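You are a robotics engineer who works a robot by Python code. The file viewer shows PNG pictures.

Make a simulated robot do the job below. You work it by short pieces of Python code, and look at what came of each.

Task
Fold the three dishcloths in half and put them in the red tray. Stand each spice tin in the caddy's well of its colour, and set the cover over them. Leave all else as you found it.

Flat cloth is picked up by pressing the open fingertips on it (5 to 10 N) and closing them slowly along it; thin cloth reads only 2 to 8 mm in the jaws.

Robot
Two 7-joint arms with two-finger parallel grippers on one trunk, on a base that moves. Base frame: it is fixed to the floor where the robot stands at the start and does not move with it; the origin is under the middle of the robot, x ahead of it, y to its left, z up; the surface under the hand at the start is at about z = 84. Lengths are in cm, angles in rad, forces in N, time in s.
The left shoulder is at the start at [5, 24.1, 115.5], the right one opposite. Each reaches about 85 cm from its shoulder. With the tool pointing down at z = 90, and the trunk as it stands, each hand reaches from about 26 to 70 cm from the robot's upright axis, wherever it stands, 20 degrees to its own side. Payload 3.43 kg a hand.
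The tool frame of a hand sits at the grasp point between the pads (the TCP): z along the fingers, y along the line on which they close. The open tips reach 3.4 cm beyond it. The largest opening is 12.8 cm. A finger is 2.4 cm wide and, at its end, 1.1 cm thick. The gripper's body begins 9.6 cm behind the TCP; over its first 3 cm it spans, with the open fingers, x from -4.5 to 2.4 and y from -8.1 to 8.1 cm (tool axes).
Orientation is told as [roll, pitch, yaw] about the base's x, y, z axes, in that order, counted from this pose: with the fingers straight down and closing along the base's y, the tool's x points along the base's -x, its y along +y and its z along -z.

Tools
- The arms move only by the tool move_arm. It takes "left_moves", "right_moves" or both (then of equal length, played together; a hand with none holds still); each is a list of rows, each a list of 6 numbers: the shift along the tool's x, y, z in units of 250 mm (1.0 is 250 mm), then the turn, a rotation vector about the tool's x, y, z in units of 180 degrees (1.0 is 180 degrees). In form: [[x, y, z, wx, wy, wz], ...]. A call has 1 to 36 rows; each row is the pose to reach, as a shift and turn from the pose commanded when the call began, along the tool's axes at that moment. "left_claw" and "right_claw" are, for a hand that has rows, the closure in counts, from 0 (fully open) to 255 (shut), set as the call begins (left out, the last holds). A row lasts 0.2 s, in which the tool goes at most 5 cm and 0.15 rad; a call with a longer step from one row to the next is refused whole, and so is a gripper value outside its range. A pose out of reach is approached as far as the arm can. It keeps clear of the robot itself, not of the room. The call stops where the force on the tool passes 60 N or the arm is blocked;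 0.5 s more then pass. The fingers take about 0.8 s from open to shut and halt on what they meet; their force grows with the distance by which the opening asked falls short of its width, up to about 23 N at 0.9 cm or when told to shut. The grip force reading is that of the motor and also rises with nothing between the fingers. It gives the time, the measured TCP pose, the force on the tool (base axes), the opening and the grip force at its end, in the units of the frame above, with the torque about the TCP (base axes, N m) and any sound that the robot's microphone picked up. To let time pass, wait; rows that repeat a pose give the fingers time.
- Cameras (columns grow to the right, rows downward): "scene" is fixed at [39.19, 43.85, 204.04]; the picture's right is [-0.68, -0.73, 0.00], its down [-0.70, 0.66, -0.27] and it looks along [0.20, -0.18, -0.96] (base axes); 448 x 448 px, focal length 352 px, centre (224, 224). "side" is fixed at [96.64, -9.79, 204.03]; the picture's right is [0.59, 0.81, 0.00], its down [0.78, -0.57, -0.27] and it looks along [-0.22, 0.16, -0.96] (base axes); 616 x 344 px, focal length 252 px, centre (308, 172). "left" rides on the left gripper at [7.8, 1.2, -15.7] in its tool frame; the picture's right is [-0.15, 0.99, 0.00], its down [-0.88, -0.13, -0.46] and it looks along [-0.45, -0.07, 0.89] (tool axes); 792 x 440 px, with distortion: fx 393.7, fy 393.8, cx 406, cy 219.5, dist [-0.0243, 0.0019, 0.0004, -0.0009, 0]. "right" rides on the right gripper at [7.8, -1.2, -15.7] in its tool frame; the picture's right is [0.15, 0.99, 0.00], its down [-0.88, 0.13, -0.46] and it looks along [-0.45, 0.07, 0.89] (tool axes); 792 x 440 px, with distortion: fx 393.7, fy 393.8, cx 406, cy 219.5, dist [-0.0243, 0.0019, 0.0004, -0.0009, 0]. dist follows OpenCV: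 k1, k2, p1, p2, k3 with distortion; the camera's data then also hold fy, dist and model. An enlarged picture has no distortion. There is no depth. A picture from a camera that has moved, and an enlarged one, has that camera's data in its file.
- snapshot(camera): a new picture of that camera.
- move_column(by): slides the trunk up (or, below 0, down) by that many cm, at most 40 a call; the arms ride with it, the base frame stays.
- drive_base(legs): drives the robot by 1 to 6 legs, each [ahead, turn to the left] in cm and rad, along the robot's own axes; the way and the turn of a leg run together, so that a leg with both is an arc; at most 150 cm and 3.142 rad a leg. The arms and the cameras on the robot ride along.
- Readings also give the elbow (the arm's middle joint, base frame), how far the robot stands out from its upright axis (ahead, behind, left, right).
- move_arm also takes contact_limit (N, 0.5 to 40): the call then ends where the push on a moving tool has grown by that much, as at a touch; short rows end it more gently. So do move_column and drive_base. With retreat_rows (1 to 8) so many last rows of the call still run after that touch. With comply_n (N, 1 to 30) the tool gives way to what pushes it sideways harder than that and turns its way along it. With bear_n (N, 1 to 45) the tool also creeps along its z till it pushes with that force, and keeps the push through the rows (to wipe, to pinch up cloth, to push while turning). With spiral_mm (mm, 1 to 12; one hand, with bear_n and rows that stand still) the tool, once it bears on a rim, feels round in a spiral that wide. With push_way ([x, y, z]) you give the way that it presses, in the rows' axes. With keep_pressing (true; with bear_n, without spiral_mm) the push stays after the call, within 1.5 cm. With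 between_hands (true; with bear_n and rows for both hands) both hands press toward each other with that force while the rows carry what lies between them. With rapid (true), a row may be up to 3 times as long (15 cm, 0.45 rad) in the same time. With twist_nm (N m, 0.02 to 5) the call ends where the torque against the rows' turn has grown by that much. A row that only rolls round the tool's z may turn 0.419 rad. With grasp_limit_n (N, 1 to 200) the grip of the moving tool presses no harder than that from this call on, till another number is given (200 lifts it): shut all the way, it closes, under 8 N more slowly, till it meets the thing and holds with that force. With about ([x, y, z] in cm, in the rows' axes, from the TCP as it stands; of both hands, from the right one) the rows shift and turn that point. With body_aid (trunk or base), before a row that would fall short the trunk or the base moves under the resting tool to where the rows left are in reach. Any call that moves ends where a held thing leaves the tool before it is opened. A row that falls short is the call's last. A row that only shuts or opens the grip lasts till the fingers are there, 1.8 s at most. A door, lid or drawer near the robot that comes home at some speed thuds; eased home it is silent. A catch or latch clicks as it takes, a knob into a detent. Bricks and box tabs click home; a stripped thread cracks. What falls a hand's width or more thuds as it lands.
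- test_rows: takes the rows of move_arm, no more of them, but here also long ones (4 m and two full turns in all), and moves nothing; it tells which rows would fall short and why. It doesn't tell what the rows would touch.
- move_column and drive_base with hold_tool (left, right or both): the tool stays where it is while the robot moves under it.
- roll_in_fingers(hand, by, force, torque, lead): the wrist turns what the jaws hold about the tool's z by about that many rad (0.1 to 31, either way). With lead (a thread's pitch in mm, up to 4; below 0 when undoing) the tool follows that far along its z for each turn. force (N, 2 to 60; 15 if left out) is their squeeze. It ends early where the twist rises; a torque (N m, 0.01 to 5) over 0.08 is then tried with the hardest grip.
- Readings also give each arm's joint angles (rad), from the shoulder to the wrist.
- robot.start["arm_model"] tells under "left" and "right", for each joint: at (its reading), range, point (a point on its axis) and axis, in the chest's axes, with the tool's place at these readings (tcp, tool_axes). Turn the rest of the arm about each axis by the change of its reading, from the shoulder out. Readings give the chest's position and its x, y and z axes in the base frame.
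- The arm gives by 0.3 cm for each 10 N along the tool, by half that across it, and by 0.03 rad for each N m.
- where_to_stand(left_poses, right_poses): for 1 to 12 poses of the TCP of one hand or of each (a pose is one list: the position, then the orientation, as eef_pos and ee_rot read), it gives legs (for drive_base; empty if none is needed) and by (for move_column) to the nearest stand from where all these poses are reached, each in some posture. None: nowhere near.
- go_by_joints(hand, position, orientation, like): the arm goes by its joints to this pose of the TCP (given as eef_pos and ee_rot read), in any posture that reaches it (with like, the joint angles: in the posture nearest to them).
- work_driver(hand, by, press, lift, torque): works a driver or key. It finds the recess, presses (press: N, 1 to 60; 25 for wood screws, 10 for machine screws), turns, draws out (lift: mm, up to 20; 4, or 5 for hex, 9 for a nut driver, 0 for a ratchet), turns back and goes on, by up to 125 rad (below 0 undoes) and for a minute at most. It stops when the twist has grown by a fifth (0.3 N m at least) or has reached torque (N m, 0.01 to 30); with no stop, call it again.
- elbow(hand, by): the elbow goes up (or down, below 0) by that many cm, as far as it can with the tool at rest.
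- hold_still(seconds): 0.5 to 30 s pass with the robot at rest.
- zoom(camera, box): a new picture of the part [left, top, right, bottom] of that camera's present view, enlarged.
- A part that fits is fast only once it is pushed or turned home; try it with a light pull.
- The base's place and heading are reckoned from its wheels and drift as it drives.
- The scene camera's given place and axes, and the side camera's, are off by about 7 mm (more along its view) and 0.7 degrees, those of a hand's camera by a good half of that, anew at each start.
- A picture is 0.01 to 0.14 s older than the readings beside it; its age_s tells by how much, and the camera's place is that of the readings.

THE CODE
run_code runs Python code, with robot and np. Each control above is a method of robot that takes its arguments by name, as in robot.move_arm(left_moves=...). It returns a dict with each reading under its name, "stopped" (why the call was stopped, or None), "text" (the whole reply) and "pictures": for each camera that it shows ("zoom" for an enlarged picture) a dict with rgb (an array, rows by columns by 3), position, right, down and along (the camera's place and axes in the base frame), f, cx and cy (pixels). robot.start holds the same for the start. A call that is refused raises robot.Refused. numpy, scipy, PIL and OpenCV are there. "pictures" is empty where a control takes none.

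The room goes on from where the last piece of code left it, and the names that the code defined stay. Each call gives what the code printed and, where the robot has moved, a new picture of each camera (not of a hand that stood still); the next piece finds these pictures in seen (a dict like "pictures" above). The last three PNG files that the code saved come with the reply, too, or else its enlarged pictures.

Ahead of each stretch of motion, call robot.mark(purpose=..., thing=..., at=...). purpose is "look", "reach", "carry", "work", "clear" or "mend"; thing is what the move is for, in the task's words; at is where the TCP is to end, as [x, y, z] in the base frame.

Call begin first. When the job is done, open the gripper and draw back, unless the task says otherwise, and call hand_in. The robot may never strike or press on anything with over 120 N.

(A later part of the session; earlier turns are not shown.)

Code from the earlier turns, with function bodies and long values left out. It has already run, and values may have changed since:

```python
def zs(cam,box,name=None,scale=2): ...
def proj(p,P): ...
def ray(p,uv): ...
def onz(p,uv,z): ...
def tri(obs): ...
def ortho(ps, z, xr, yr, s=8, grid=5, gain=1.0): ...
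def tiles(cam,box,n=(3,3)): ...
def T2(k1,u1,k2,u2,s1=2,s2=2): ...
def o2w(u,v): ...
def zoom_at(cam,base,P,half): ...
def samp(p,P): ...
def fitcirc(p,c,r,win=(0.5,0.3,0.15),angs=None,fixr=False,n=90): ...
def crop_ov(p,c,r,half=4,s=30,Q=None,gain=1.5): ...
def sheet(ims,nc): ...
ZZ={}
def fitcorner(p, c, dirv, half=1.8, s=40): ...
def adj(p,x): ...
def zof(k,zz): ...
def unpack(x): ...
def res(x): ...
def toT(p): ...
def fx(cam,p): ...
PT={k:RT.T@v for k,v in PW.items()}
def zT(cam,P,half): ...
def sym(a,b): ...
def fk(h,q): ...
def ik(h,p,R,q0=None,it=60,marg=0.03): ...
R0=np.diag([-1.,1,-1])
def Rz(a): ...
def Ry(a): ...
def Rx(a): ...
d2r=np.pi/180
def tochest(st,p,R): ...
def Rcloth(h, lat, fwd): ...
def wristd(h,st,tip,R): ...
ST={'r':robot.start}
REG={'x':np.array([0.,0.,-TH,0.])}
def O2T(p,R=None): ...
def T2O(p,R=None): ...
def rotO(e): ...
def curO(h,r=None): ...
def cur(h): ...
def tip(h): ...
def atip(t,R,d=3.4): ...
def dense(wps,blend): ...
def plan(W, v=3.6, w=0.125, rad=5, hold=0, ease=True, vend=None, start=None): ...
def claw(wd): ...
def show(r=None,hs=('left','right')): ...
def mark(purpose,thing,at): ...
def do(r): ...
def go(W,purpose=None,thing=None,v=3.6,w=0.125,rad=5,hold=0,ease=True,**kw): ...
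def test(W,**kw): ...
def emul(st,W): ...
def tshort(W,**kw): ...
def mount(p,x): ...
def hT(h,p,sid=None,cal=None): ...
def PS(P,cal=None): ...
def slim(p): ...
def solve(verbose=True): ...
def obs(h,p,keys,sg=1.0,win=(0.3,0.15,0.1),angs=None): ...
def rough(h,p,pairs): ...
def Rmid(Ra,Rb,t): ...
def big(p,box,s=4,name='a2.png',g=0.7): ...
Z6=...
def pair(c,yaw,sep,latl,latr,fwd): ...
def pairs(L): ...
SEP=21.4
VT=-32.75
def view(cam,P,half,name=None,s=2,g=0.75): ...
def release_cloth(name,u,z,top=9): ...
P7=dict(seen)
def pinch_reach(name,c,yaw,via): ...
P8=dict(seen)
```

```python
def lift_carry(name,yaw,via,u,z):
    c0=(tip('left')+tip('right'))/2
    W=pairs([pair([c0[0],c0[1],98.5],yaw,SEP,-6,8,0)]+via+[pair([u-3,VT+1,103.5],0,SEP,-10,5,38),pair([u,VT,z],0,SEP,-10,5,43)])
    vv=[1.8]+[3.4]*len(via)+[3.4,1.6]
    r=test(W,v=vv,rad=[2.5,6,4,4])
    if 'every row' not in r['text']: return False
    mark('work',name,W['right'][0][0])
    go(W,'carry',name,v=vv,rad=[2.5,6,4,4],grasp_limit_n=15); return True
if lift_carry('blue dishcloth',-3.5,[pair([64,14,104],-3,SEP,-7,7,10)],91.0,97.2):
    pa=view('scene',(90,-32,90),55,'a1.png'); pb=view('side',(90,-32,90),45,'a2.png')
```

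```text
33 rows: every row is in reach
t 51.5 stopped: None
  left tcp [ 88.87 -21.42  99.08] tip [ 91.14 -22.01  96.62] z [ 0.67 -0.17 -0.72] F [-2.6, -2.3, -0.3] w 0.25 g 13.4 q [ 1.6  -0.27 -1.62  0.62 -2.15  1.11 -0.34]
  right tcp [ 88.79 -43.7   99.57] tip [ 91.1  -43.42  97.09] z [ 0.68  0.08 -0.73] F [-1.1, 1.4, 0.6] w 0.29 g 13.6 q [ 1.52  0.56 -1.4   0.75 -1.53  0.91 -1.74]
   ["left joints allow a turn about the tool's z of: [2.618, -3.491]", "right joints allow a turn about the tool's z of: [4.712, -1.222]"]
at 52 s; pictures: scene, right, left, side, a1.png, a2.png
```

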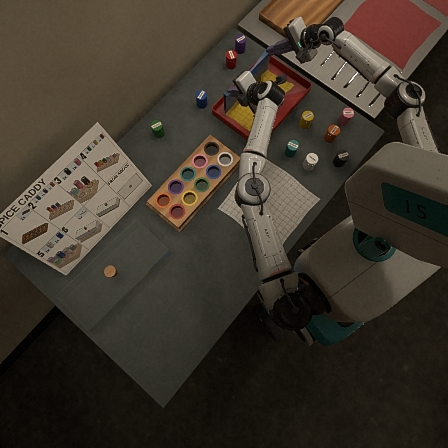

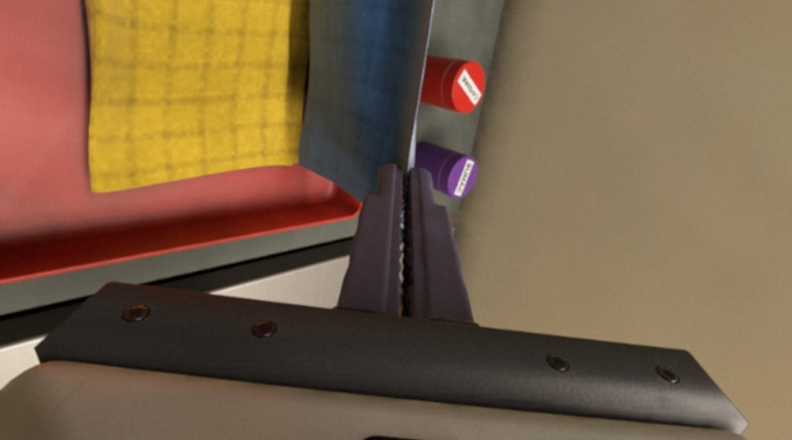

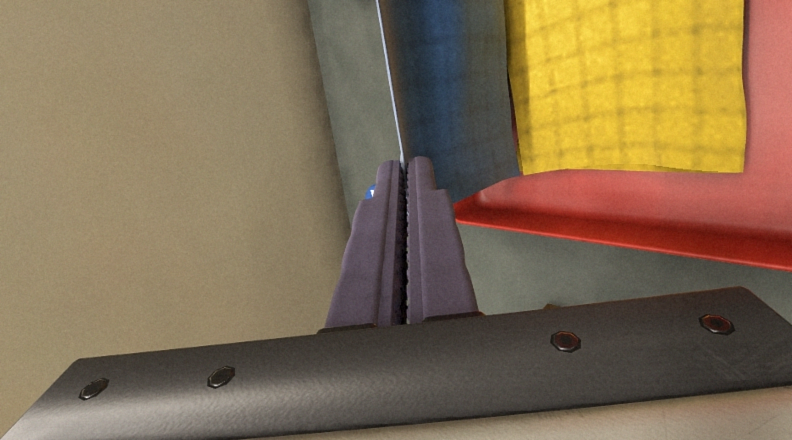

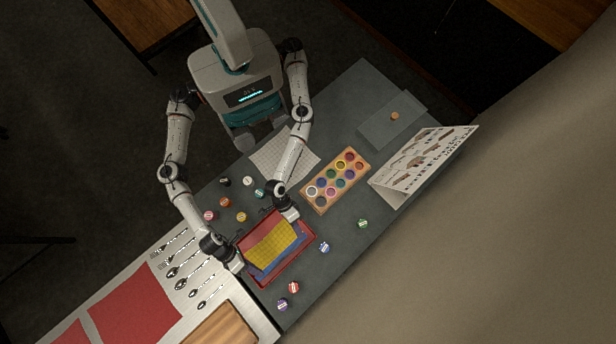

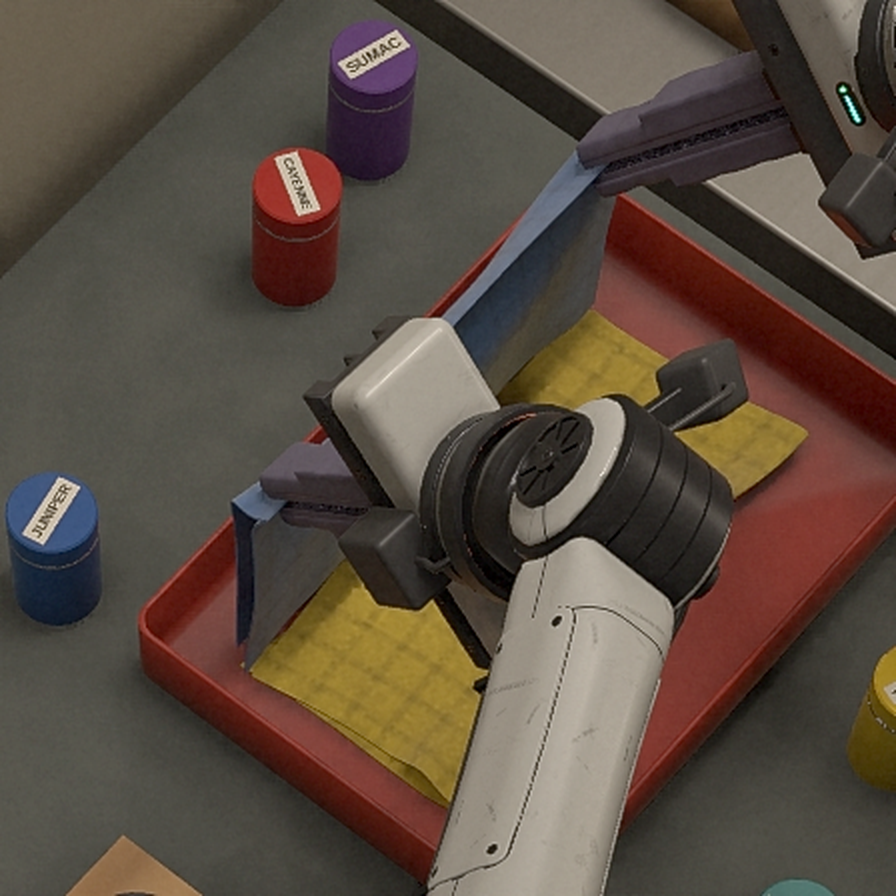

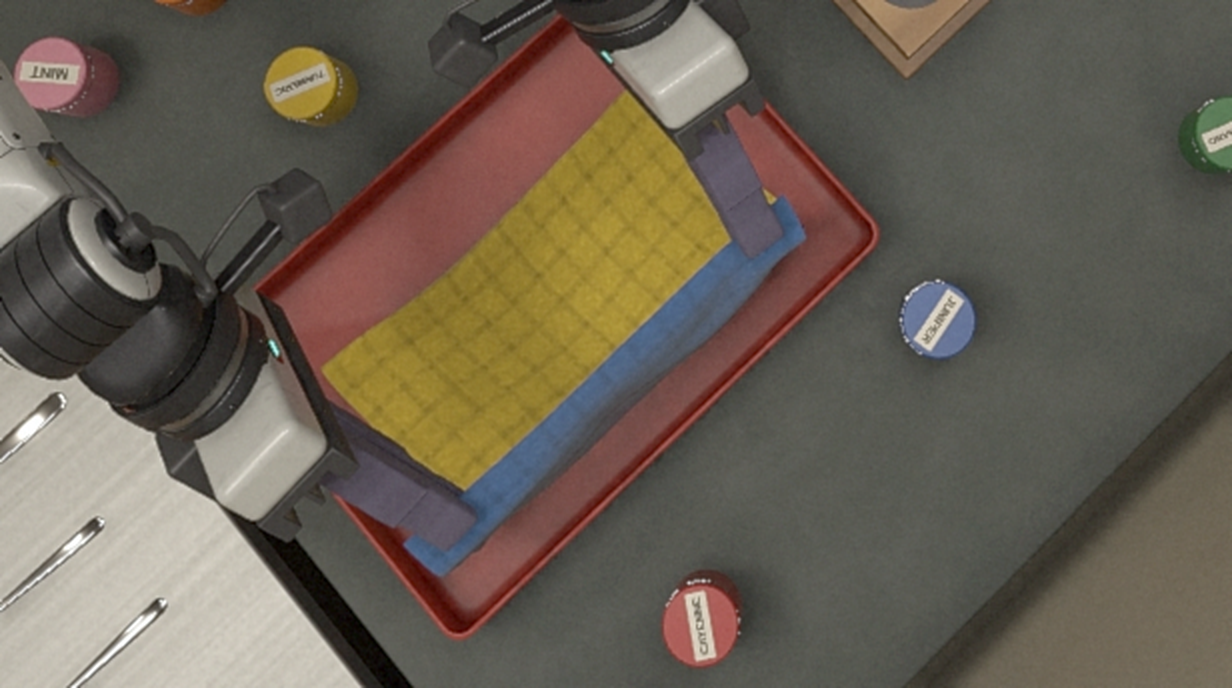

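```python
W=pairs([pair([90.0,VT,96.3],0,SEP,-10,5,42),pair([87.4,VT,94.6],0,SEP,-10,5,40),pair([79.7,VT,86.4],0,SEP,-8,5,28)])
r=test(W,v=1.3,rad=2)
if 'every row' in r['text']:
    go(W,'carry','blue dishcloth',v=1.3,rad=2)
    pa=view('scene',(86,-32,86),55,'a1.png'); pb=view('side',(86,-32,86),45,'a2.png')
```

```text
13 rows: every row is in reach
t 54.9 stopped: None
  left tcp [ 78.12 -21.62  89.39] tip [ 79.71 -22.09  86.42] z [ 0.47 -0.14 -0.87] F [0.2, -1.6, -0.1] w 0.25 g 13.7 q [ 1.48 -0.21 -1.63  0.91 -2.09  1.27 -0.12]
  right tcp [ 78.1  -43.74  89.5 ] tip [ 79.71 -43.44  86.52] z [ 0.47  0.09 -0.88] F [-0.2, 0.4, 0.5] w 0.25 g 13.5 q [ 1.46  0.81 -1.55  1.15 -1.56  0.98 -1.53]
   ["left joints allow a turn about the tool's z of: [2.967, -3.316]", "right joints allow a turn about the tool's z of: [4.538, -1.396]"]
at 55 s; pictures: scene, right, left, side, a1.png, a2.png
```

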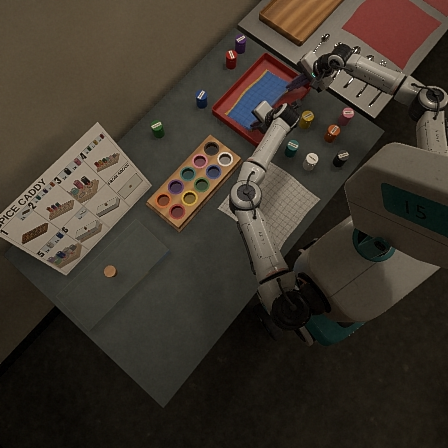

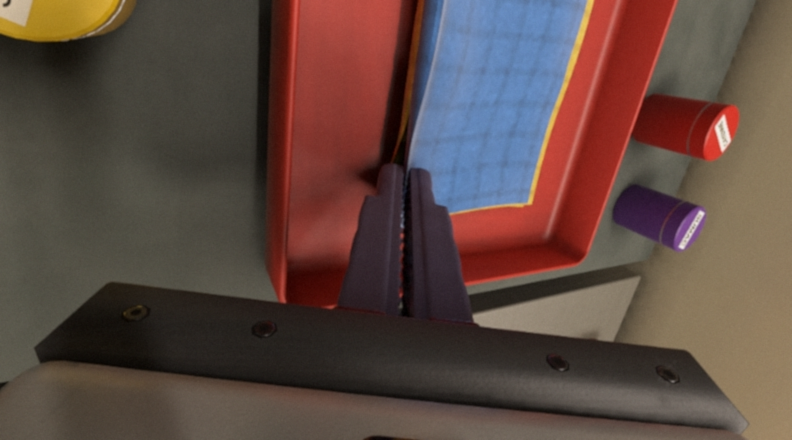

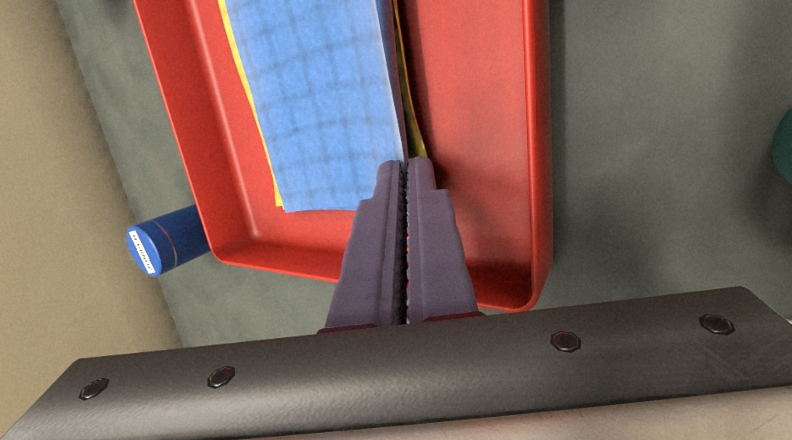

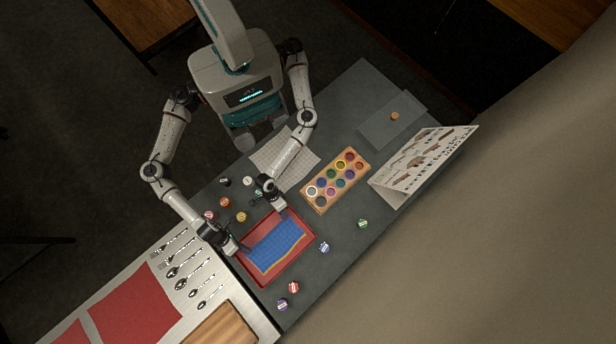

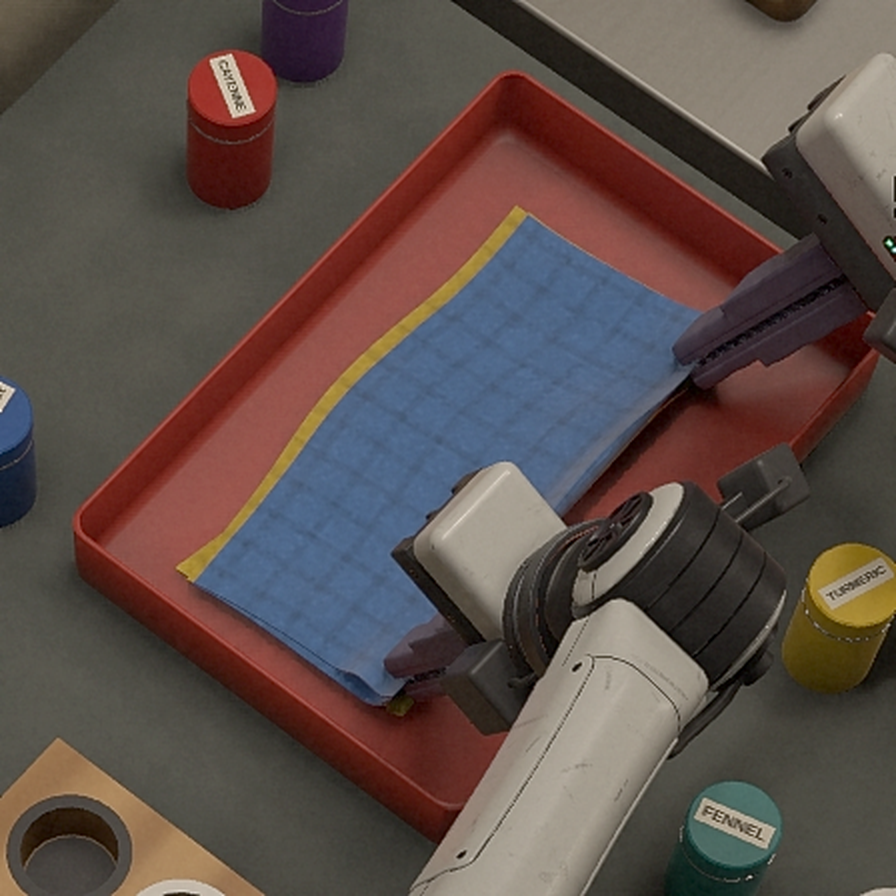

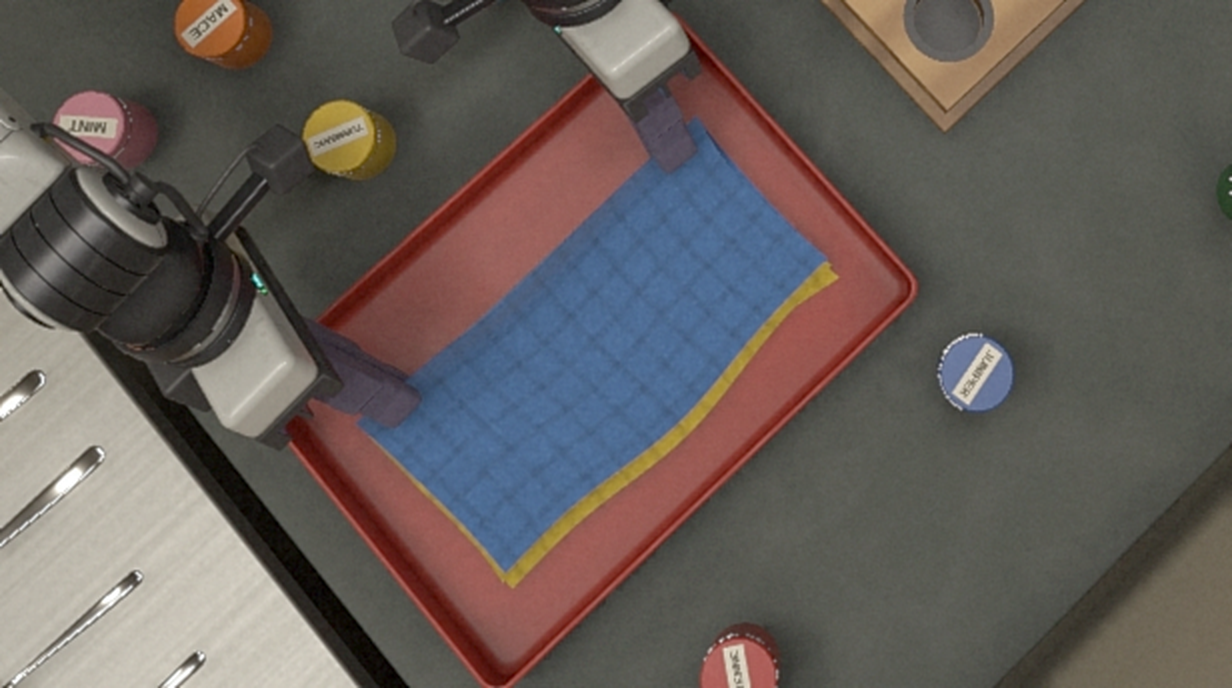

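```python
release_cloth('blue dishcloth',79.7,86.4,top=8.5)
def pinch_reach(name,c,yaw,via):
    W=pairs(via+[pair([c[0]+0.5,c[1]-0.5,92.5],yaw,SEP,-6,8,2),pair([c[0],c[1],84.7],yaw,SEP,-6,8,0)])
    r=test(W,v=[4]*len(via)+[4,1.8],rad=3)
    if 'every row' not in r['text']: return False
    go(W,'reach',name,v=[4]*len(via)+[4,1.8],rad=3,left_claw=claw(5),right_claw=claw(5))
    do(robot.move_arm(left_moves=[Z6]*5,right_moves=[Z6]*5,bear_n=7)); show(); return True
pinch_reach('white dishcloth',(57.02,-2.8),1.2,[pair([68,-13,97],0,SEP,-7,6,12)])
pb=view('side',(86,-32,86),45,'a2.png')
```

```text
t 57.3 stopped: None
  left tcp [ 73.92 -20.    98.1 ] tip [ 75.18 -20.48  94.98] z [ 0.37 -0.14 -0.92] F [-0.6, -0.9, -2.0] w 2.45 g 0.2 q [ 1.62 -0.12 -1.5   1.11 -1.93  1.48 -0.1 ]
  right tcp [ 74.01 -42.32  98.2 ] tip [ 75.29 -42.02  95.07] z [ 0.38  0.09 -0.92] F [0.6, -1.3, 1.3] w 2.45 g 0.0 q [ 1.63  0.87 -1.52  1.3  -1.53  1.28 -1.42]
   ["left joints allow a turn about the tool's z of: [2.793, -3.316]", "right joints allow a turn about the tool's z of: [4.363, -1.571]"]
15 rows: every row is in reach
t 60.7 stopped: None
  left tcp [56.77  8.26 88.14] tip [56.75  7.91 84.76] z [-0.   -0.1  -0.99] F [-0.5, -0.2, 0.5] w 4.97 g 0.0 q [ 1.3   0.78 -1.43  2.29 -1.77  1.55  0.2 ]
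  right tcp [ 57.   -14.02  88.32] tip [ 56.96 -13.53  84.96] z [-0.01  0.14 -0.99] F [-0.4, 2.0, 0.9] w 4.97 g 0.0 q [ 1.56  0.63 -1.69  1.97 -1.54  1.34 -0.52]
   ["left joints allow a turn about the tool's z of: [3.142, -2.793]", "right joints allow a turn about the tool's z of: [3.491, -2.443]"]
t 61.9 stopped: None
  left tcp [56.75  8.23 87.82] tip [56.75  7.88 84.44] z [ 0.   -0.1  -0.99] F [0.2, 1.9, 7.4] w 4.97 g 0.1 q [ 1.29  0.78 -1.44  2.29 -1.78  1.55  0.2 ]
  right tcp [ 57.05 -13.93  87.87] tip [ 57.03 -13.45  84.51] z [-0.01  0.14 -0.99] F [-1.8, 1.1, 8.0] w 4.97 g 0.0 q [ 1.55  0.62 -1.69  1.97 -1.56  1.33 -0.52]
   ["left joints allow a turn about the tool's z of: [3.142, -2.793]", "right joints allow a turn about the tool's z of: [3.491, -2.443]"]
at 62 s; pictures: scene, right, left, side, a2.png
```

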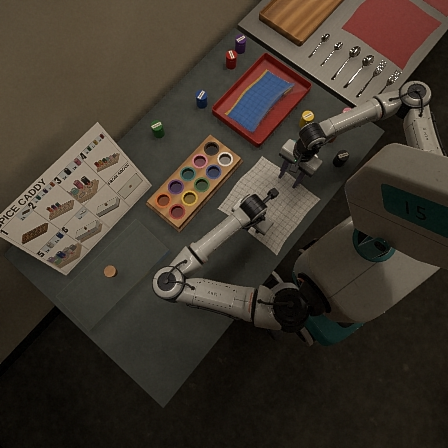

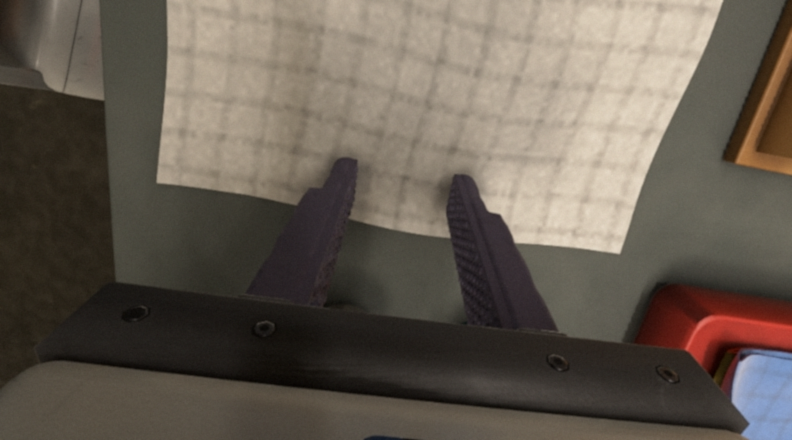

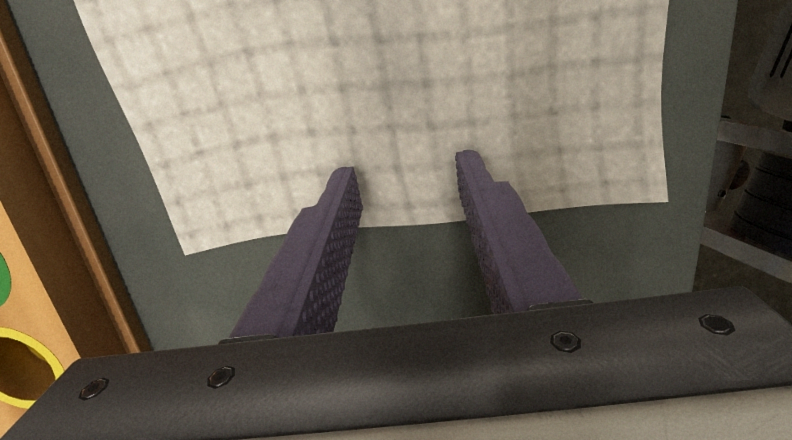

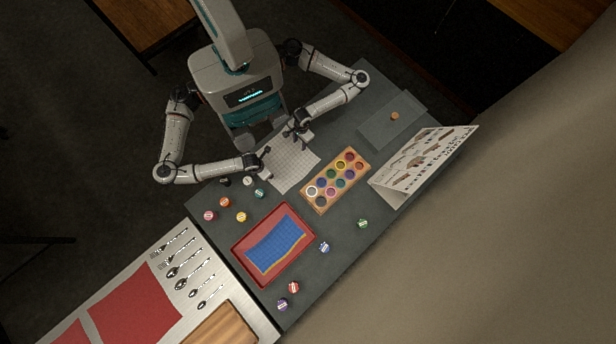

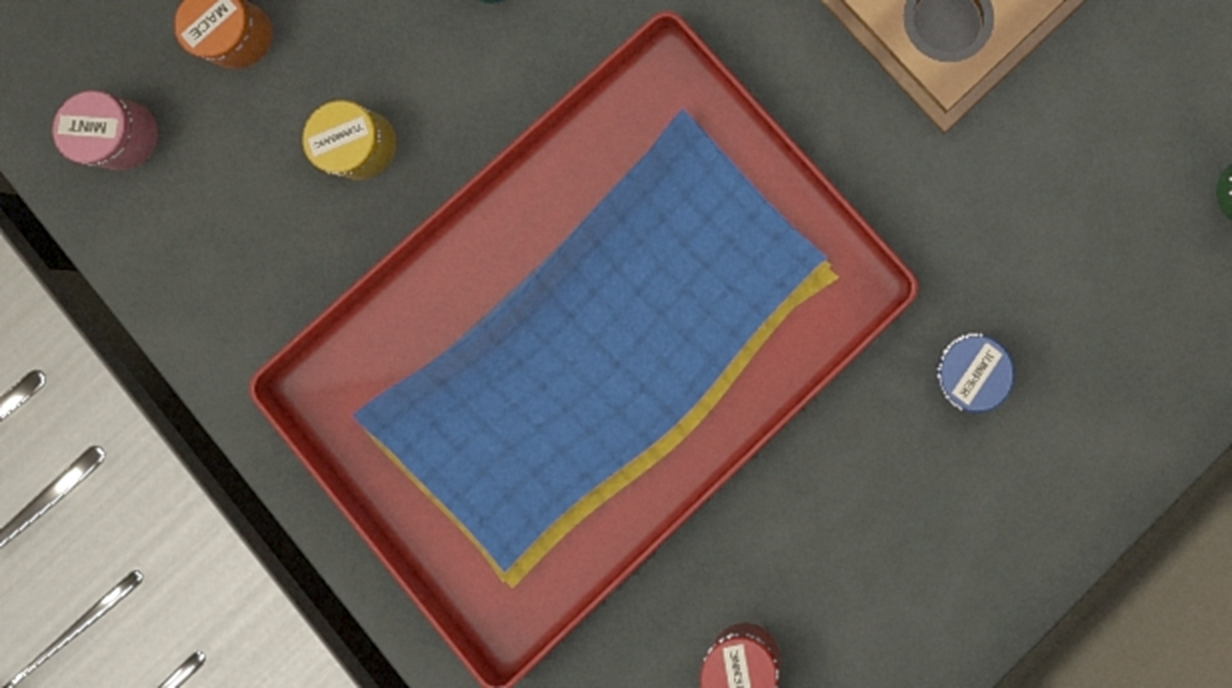

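```python
P9=dict(seen)
ims=obs('right',P9['right'],[('cor','w_nr'),('cor','w_fr')])+obs('left',P9['left'],[('cor','w_nl'),('cor','w_fl')]); solve()
mark('work','white dishcloth',cur('right')[0])
r=do(robot.move_arm(left_moves=[Z6]*3,right_moves=[Z6]*3,bear_n=7,left_claw=255,right_claw=255,grasp_limit_n=7.5)); show()
if min(r['left_width'],r['right_width'])>0.15:
    if lift_carry('white dishcloth',1.2,[pair([62,-7,104],0,SEP,-7,7,8)],90.4,97.9):
        pa=view('scene',(90,-32,90),55,'a1.png'); pb=view('side',(90,-32,90),45,'a2.png')
```

```text
right ('cor', 'w_nr') [-0.09  0.02] 0.1 0
right ('cor', 'w_fr') [-0.03  0.02] 0.1 0
left ('cor', 'w_nl') [-0.04  0.04] 0.1 0
left ('cor', 'w_fl') [-0.1   0.04] 0.1 0
left [-0.09  0.24  0.61] [-0.12 -0.07 -0.28] sd [0.07 0.08 0.11]
right [ 0.08  0.08 -0.63] [ 0.18  0.1  -0.37] sd [0.07 0.07 0.12]
dz 0.01 +- 0.13 s 0.9981 stand {0: ([-0.16, 0.2], np.float64(-0.14)), 1: ([0.22, 0.21], np.float64(0.12)), 2: ([0.29, 0.21], np.float64(-0.04))} sd [0.033 0.068 0.001]
rms 0.37 worst [('right', 1, ('cor', 'b_nl'), [0.7, 1.2]), ('right', 2, ('cor', 'b_nr'), [-1.3, -0.1]), ('right', 2, ('cor', 'w_nl'), [-1.2, 0.5]), ('left', 1, ('cor', 'b_nl'), [-1.0, -0.8])]
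t 66.5 stopped: None
  left tcp [56.77  8.06 87.67] tip [56.79  7.71 84.29] z [ 0.01 -0.11 -0.99] F [0.3, -0.3, 7.4] w 0.25 g 22.8 q [ 1.29  0.78 -1.44  2.3  -1.79  1.55  0.21]
  right tcp [ 57.14 -13.88  87.7 ] tip [ 57.11 -13.4   84.34] z [-0.01  0.14 -0.99] F [-0.8, 1.6, 7.6] w 0.29 g 7.7 q [ 1.55  0.62 -1.69  1.97 -1.56  1.34 -0.52]
   ["left joints allow a turn about the tool's z of: [3.142, -2.793]", "right joints allow a turn about the tool's z of: [3.491, -2.443]"]
26 rows: every row is in reach
t 72.1 stopped: None
  left tcp [ 88.2  -21.55  99.69] tip [ 90.46 -22.15  97.22] z [ 0.67 -0.17 -0.73] F [-1.3, -2.4, -0.3] w 0.25 g 14.1 q [ 1.62 -0.25 -1.63  0.66 -2.13  1.14 -0.31]
  right tcp [ 87.99 -43.86 100.05] tip [ 90.3  -43.55  97.57] z [ 0.68  0.09 -0.73] F [0.8, 2.3, -0.1] w 0.29 g 13.5 q [ 1.52  0.6  -1.37  0.82 -1.56  0.93 -1.71]
   ["left joints allow a turn about the tool's z of: [2.618, -3.491]", "right joints allow a turn about the tool's z of: [4.712, -1.222]"]
at 72 s; pictures: scene, right, left, side, a1.png, a2.png
```

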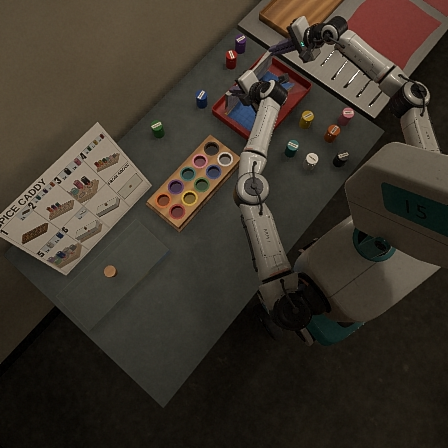

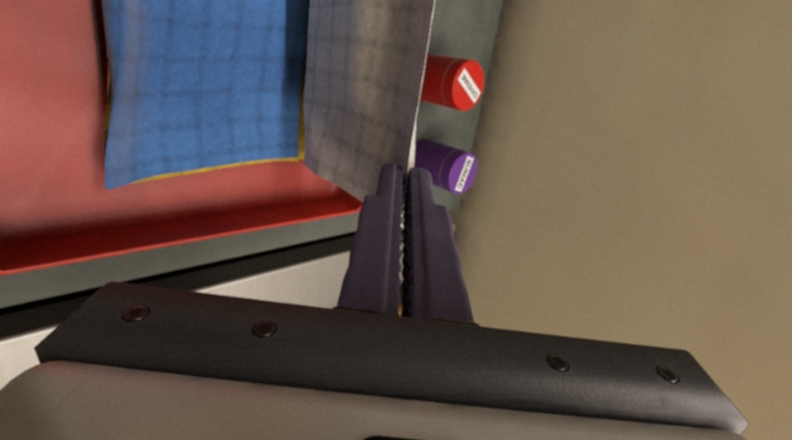

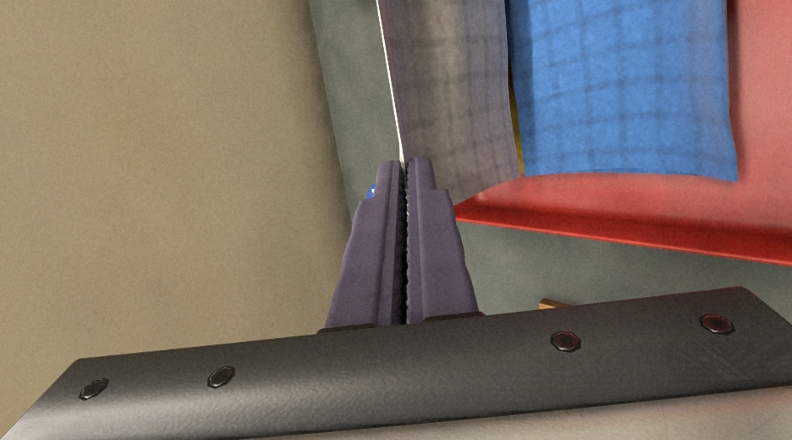

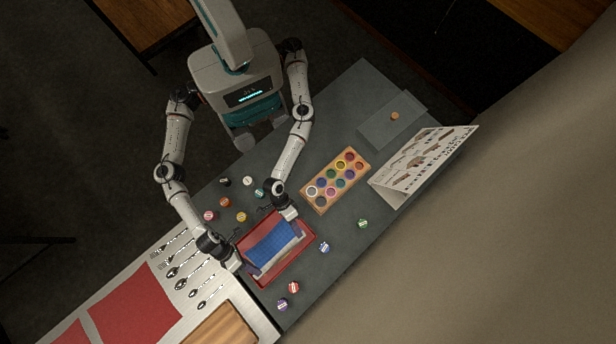

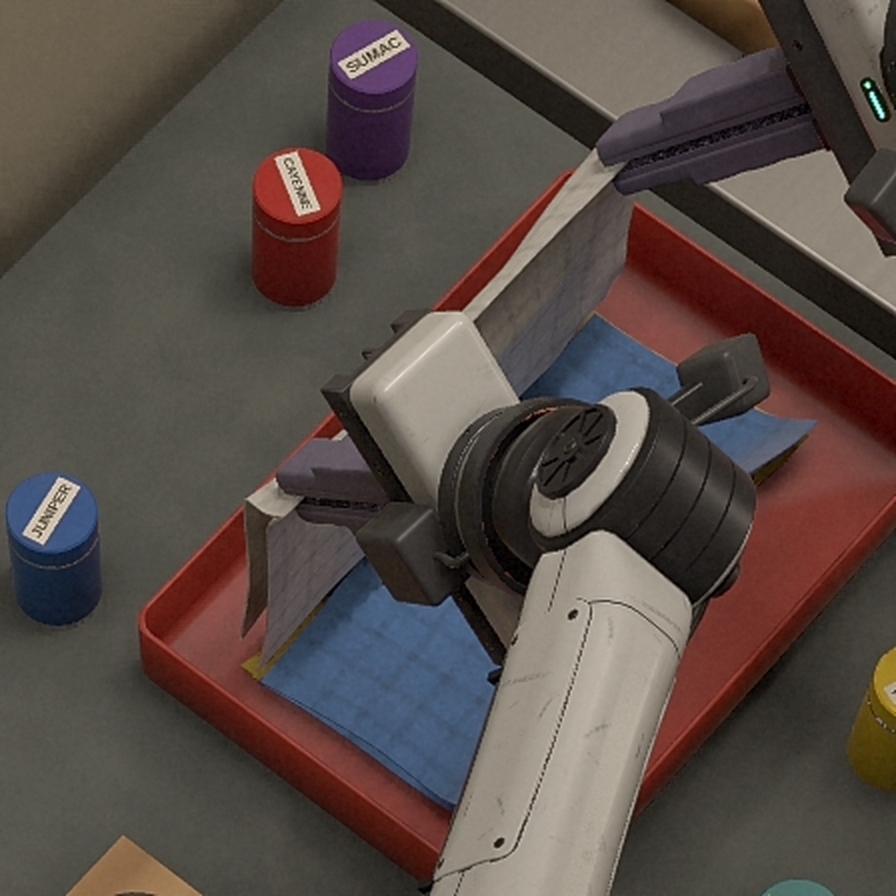

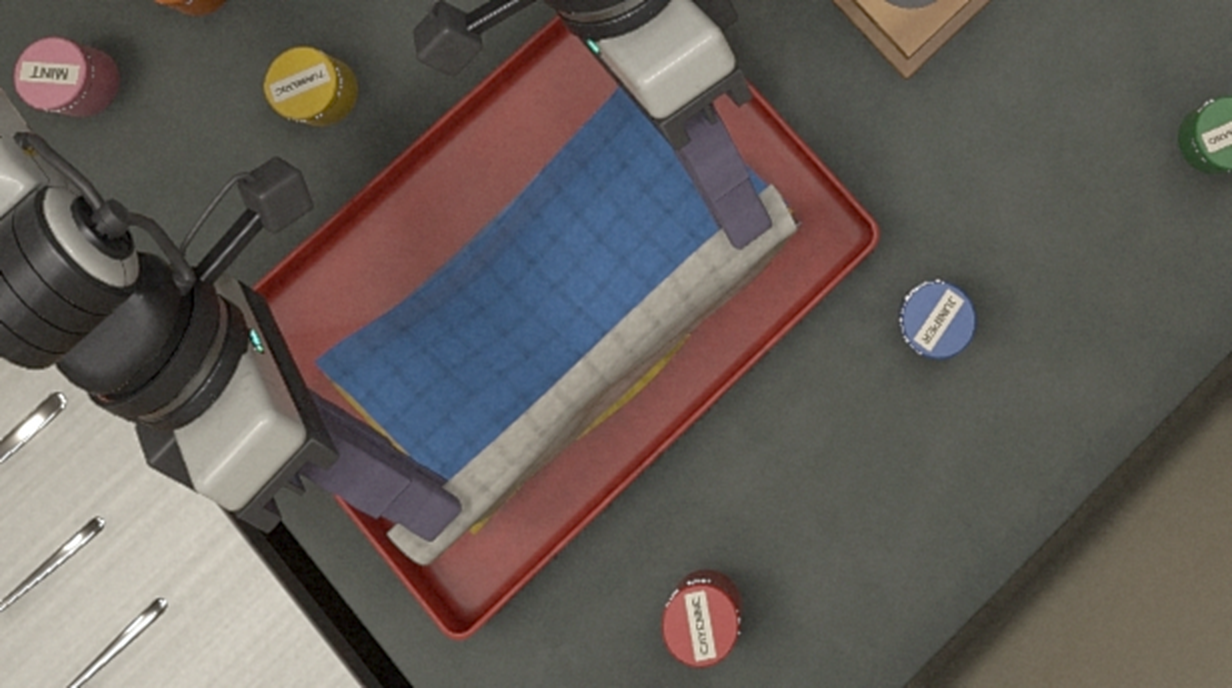

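```python
W=pairs([pair([89.4,VT,96.9],0,SEP,-10,5,42),pair([86.8,VT,95.2],0,SEP,-10,5,40),pair([79.3,VT,87.2],0,SEP,-8,5,28)])
r=test(W,v=1.3,rad=2)
if 'every row' in r['text']:
    go(W,'carry','white dishcloth',v=1.3,rad=2)
    pa=view('scene',(86,-32,86),55,'a1.png'); pb=view('side',(86,-32,86),45,'a2.png')
```

```text
13 rows: every row is in reach
t 75.5 stopped: None
  left tcp [ 77.67 -21.54  90.18] tip [ 79.25 -22.    87.21] z [ 0.47 -0.14 -0.87] F [-0.8, -2.4, 0.9] w 0.25 g 14.3 q [ 1.48 -0.2  -1.6   0.94 -2.1   1.31 -0.12]
  right tcp [ 77.67 -43.73  90.33] tip [ 79.26 -43.42  87.34] z [ 0.47  0.09 -0.88] F [0.6, 2.0, 2.3] w 0.25 g 13.7 q [ 1.46  0.83 -1.52  1.18 -1.57  1.02 -1.52]
   ["left joints allow a turn about the tool's z of: [2.967, -3.316]", "right joints allow a turn about the tool's z of: [4.538, -1.396]"]
at 76 s; pictures: scene, right, left, side, a1.png, a2.png
```

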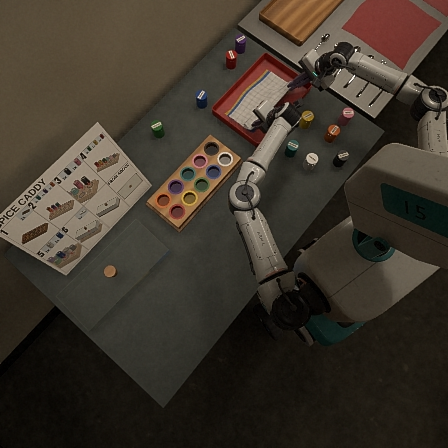

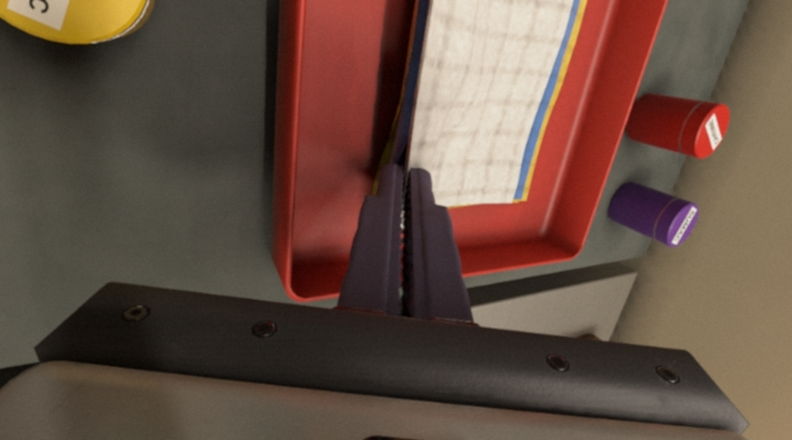

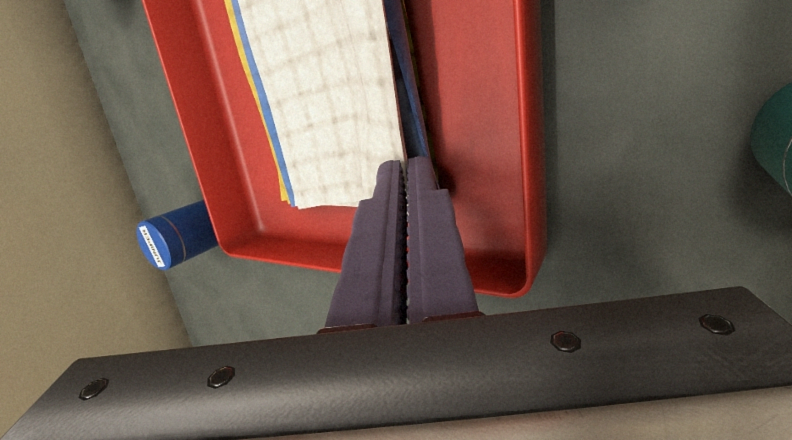

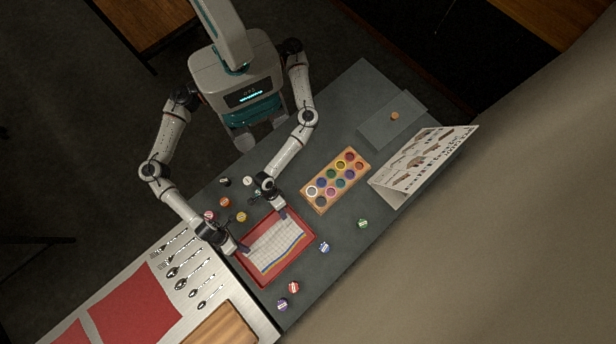

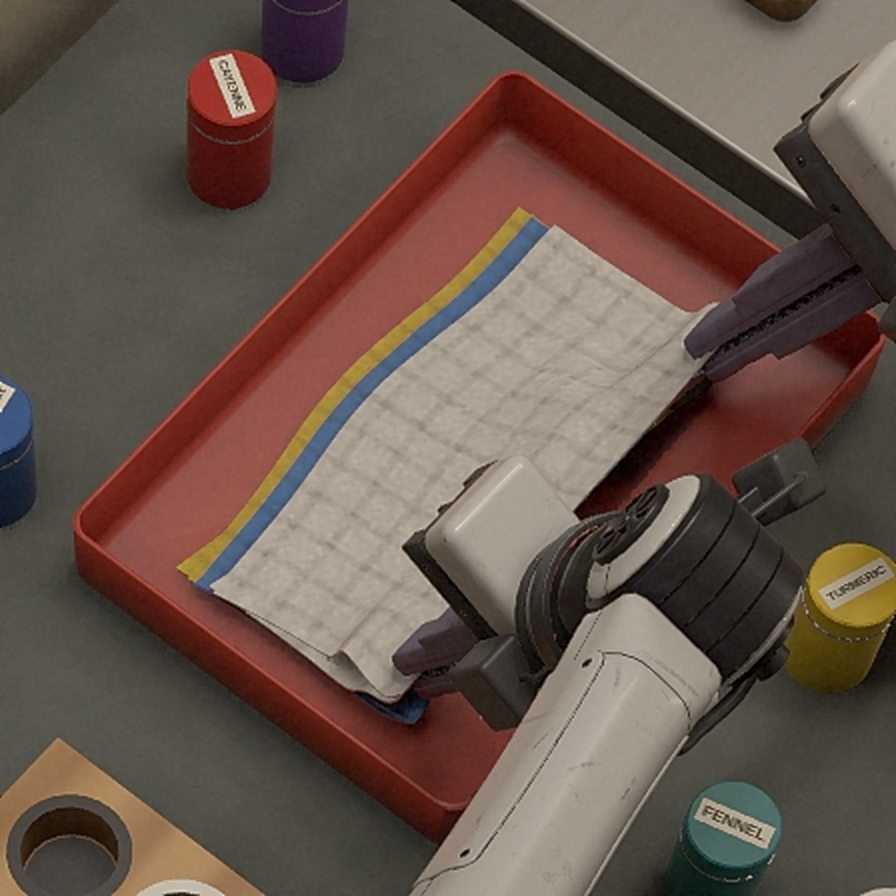

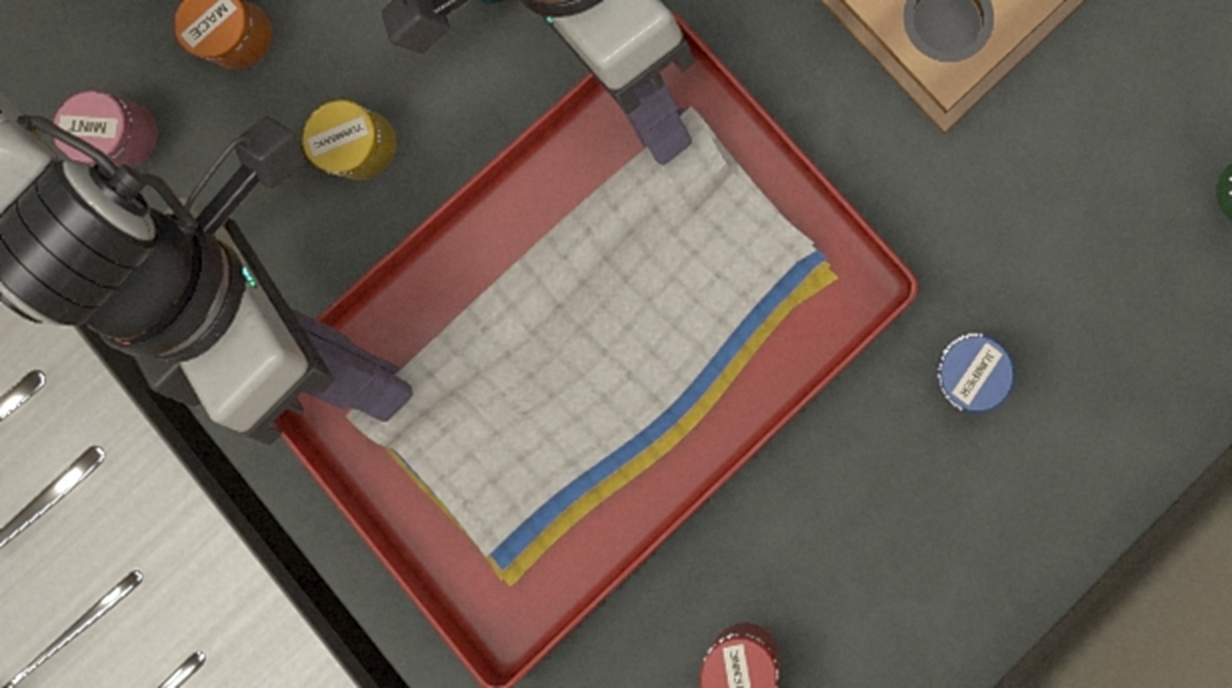

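```python
def Rt(az,tilt): return Rz(az*d2r)@Ry(-tilt*d2r)@R0
GA=2.2   # grasp point beyond the TCP
def atG(G,R): return (np.array(G,float)-GA*R[:,2],R)
base=O2T(ST['r']['chest position']); hd0=np.arctan2(ST['r']['chest axes'][0][1],ST['r']['chest axes'][0][0])+REG['x'][2]; print(base,hd0/d2r, ST['r']['chest axes'])
def wd(h,st,pose):
    p,Rc=tochest(st,*pose); return np.linalg.norm(p-23.6*Rc[:,2]-[5,24.12 if h=='left' else -24.12,0])
for hd in (14,18,22):
    st=(base[0],base[1],hd*d2r); sh=base[:2]+(Rz(hd*d2r)@[5,-24.12,0])[:2]; print('heading',hd,sh.round(1))
    for k in ('green','red','purple','blue','orange','teal','yellow','pink','black','white'):
        T=PS(PT['tin',k]); Wl=PS(PT['well',k]); az=np.degrees(np.arctan2(*(T[:2]-sh)[::-1]))
        t1=next((t for t in range(0,70) if wd('right',st,atG([T[0],T[1],88.7],Rt(az,t)))<59),None)
        t2=next((t for t in range(0,70) if wd('right',st,atG([Wl[0],Wl[1],93],Rt(8,t)))<58.5),None)
        print('  ',k,'az',round(az),'tilt pick',t1,'tilt place',t2,'dist',round(np.linalg.norm(T[:2]-sh),1))
for k in ('orange','black','green'):
    for cam in ('scene','side'):
        p=fx(cam,ZZ['well',k,cam]); c,r,e,_=fitcirc(p,PT['well',k],2.2,win=(0.2,0.12,0.1)); c2,r2,e2,_=fitcirc(p,PT['well',k],2.8,win=(0.2,0.12,0.1))
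        ct,rt,et,_=fitcirc(fx(cam,ZZ['tin',k,cam]),PT['tin',k],2.1,win=(0.12,0.1))
        print(k,cam,'well inner',round(r,3),'outer',round(r2,3),'tin',round(rt,3))
ims=[]
for z in (84.6,84.9,85.2):
    for k in ('orange','black'):
        for cam in ('scene','side'):
            ims.append(crop_ov(fx(cam,ZZ['well',k,cam]),np.r_[PT['well',k][:2],z],2.2,half=3.6,s=36))
sheet(ims,4).save('a1.png')
```

```text
[ 22.09242304   4.56518687 115.30179003] -15.08750234979315 [[0.9893, -0.1459, 0.0001], [0.1459, 0.9893, 0.0], [-0.0001, 0.0, 1.0]]
heading 14 [ 32.8 -17.6]
   green az 15 tilt pick 42 tilt place 0 dist 75.5
   red az -16 tilt pick 38 tilt place 6 dist 74.5
   purple az -21 tilt pick 55 tilt place 9 dist 78.8
   blue az 0 tilt pick 23 tilt place 0 dist 68.8
   orange az -41 tilt pick 0 tilt place 19 dist 30.3
   teal az -10 tilt pick 0 tilt place 1 dist 31.1
   yellow az -29 tilt pick 0 tilt place 0 dist 38.2
   pink az -51 tilt pick 0 tilt place 0 dist 36.9
   black az -43 tilt pick 0 tilt place 0 dist 20.1
   white az -14 tilt pick 0 tilt place 0 dist 23.0
heading 18 [ 34.3 -16.8]
   green az 15 tilt pick 36 tilt place 0 dist 73.9
   red az -17 tilt pick 35 tilt place 2 dist 73.2
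   purple az -22 tilt pick 50 tilt place 5 dist 77.7
   blue az -1 tilt pick 19 tilt place 0 dist 67.3
   orange az -44 tilt pick 0 tilt place 14 dist 29.7
   teal az -12 tilt pick 0 tilt place 0 dist 29.7
   yellow az -31 tilt pick 0 tilt place 0 dist 37.3
   pink az -54 tilt pick 0 tilt place 0 dist 36.6
   black az -48 tilt pick 0 tilt place 0 dist 19.6
   white az -17 tilt pick 0 tilt place 0 dist 21.8
heading 22 [ 35.8 -15.9]
   green az 15 tilt pick 32 tilt place 0 dist 72.2
   red az -18 tilt pick 32 tilt place 0 dist 72.1
   purple az -23 tilt pick 46 tilt place 1 dist 76.7
   blue az -1 tilt pick 16 tilt place 0 dist 65.8
   orange az -47 tilt pick 0 tilt place 10 dist 29.3
   teal az -15 tilt pick 0 tilt place 0 dist 28.5
   yellow az -33 tilt pick 0 tilt place 0 dist 36.5
   pink az -57 tilt pick 0 tilt place 0 dist 36.5
   black az -53 tilt pick 0 tilt place 0 dist 19.4
   white az -21 tilt pick 0 tilt place 0 dist 20.7
orange scene well inner 2.174 outer 2.807 tin 2.112
orange side well inner 2.155 outer 2.802 tin 2.102
black scene well inner 2.177 outer 2.799 tin 2.039
black side well inner 2.166 outer 2.789 tin 2.078
green scene well inner 2.174 outer 2.802 tin 2.104
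green side well inner 2.164 outer 2.788 tin 2.031
at 76 s; pictures: a1.png
```

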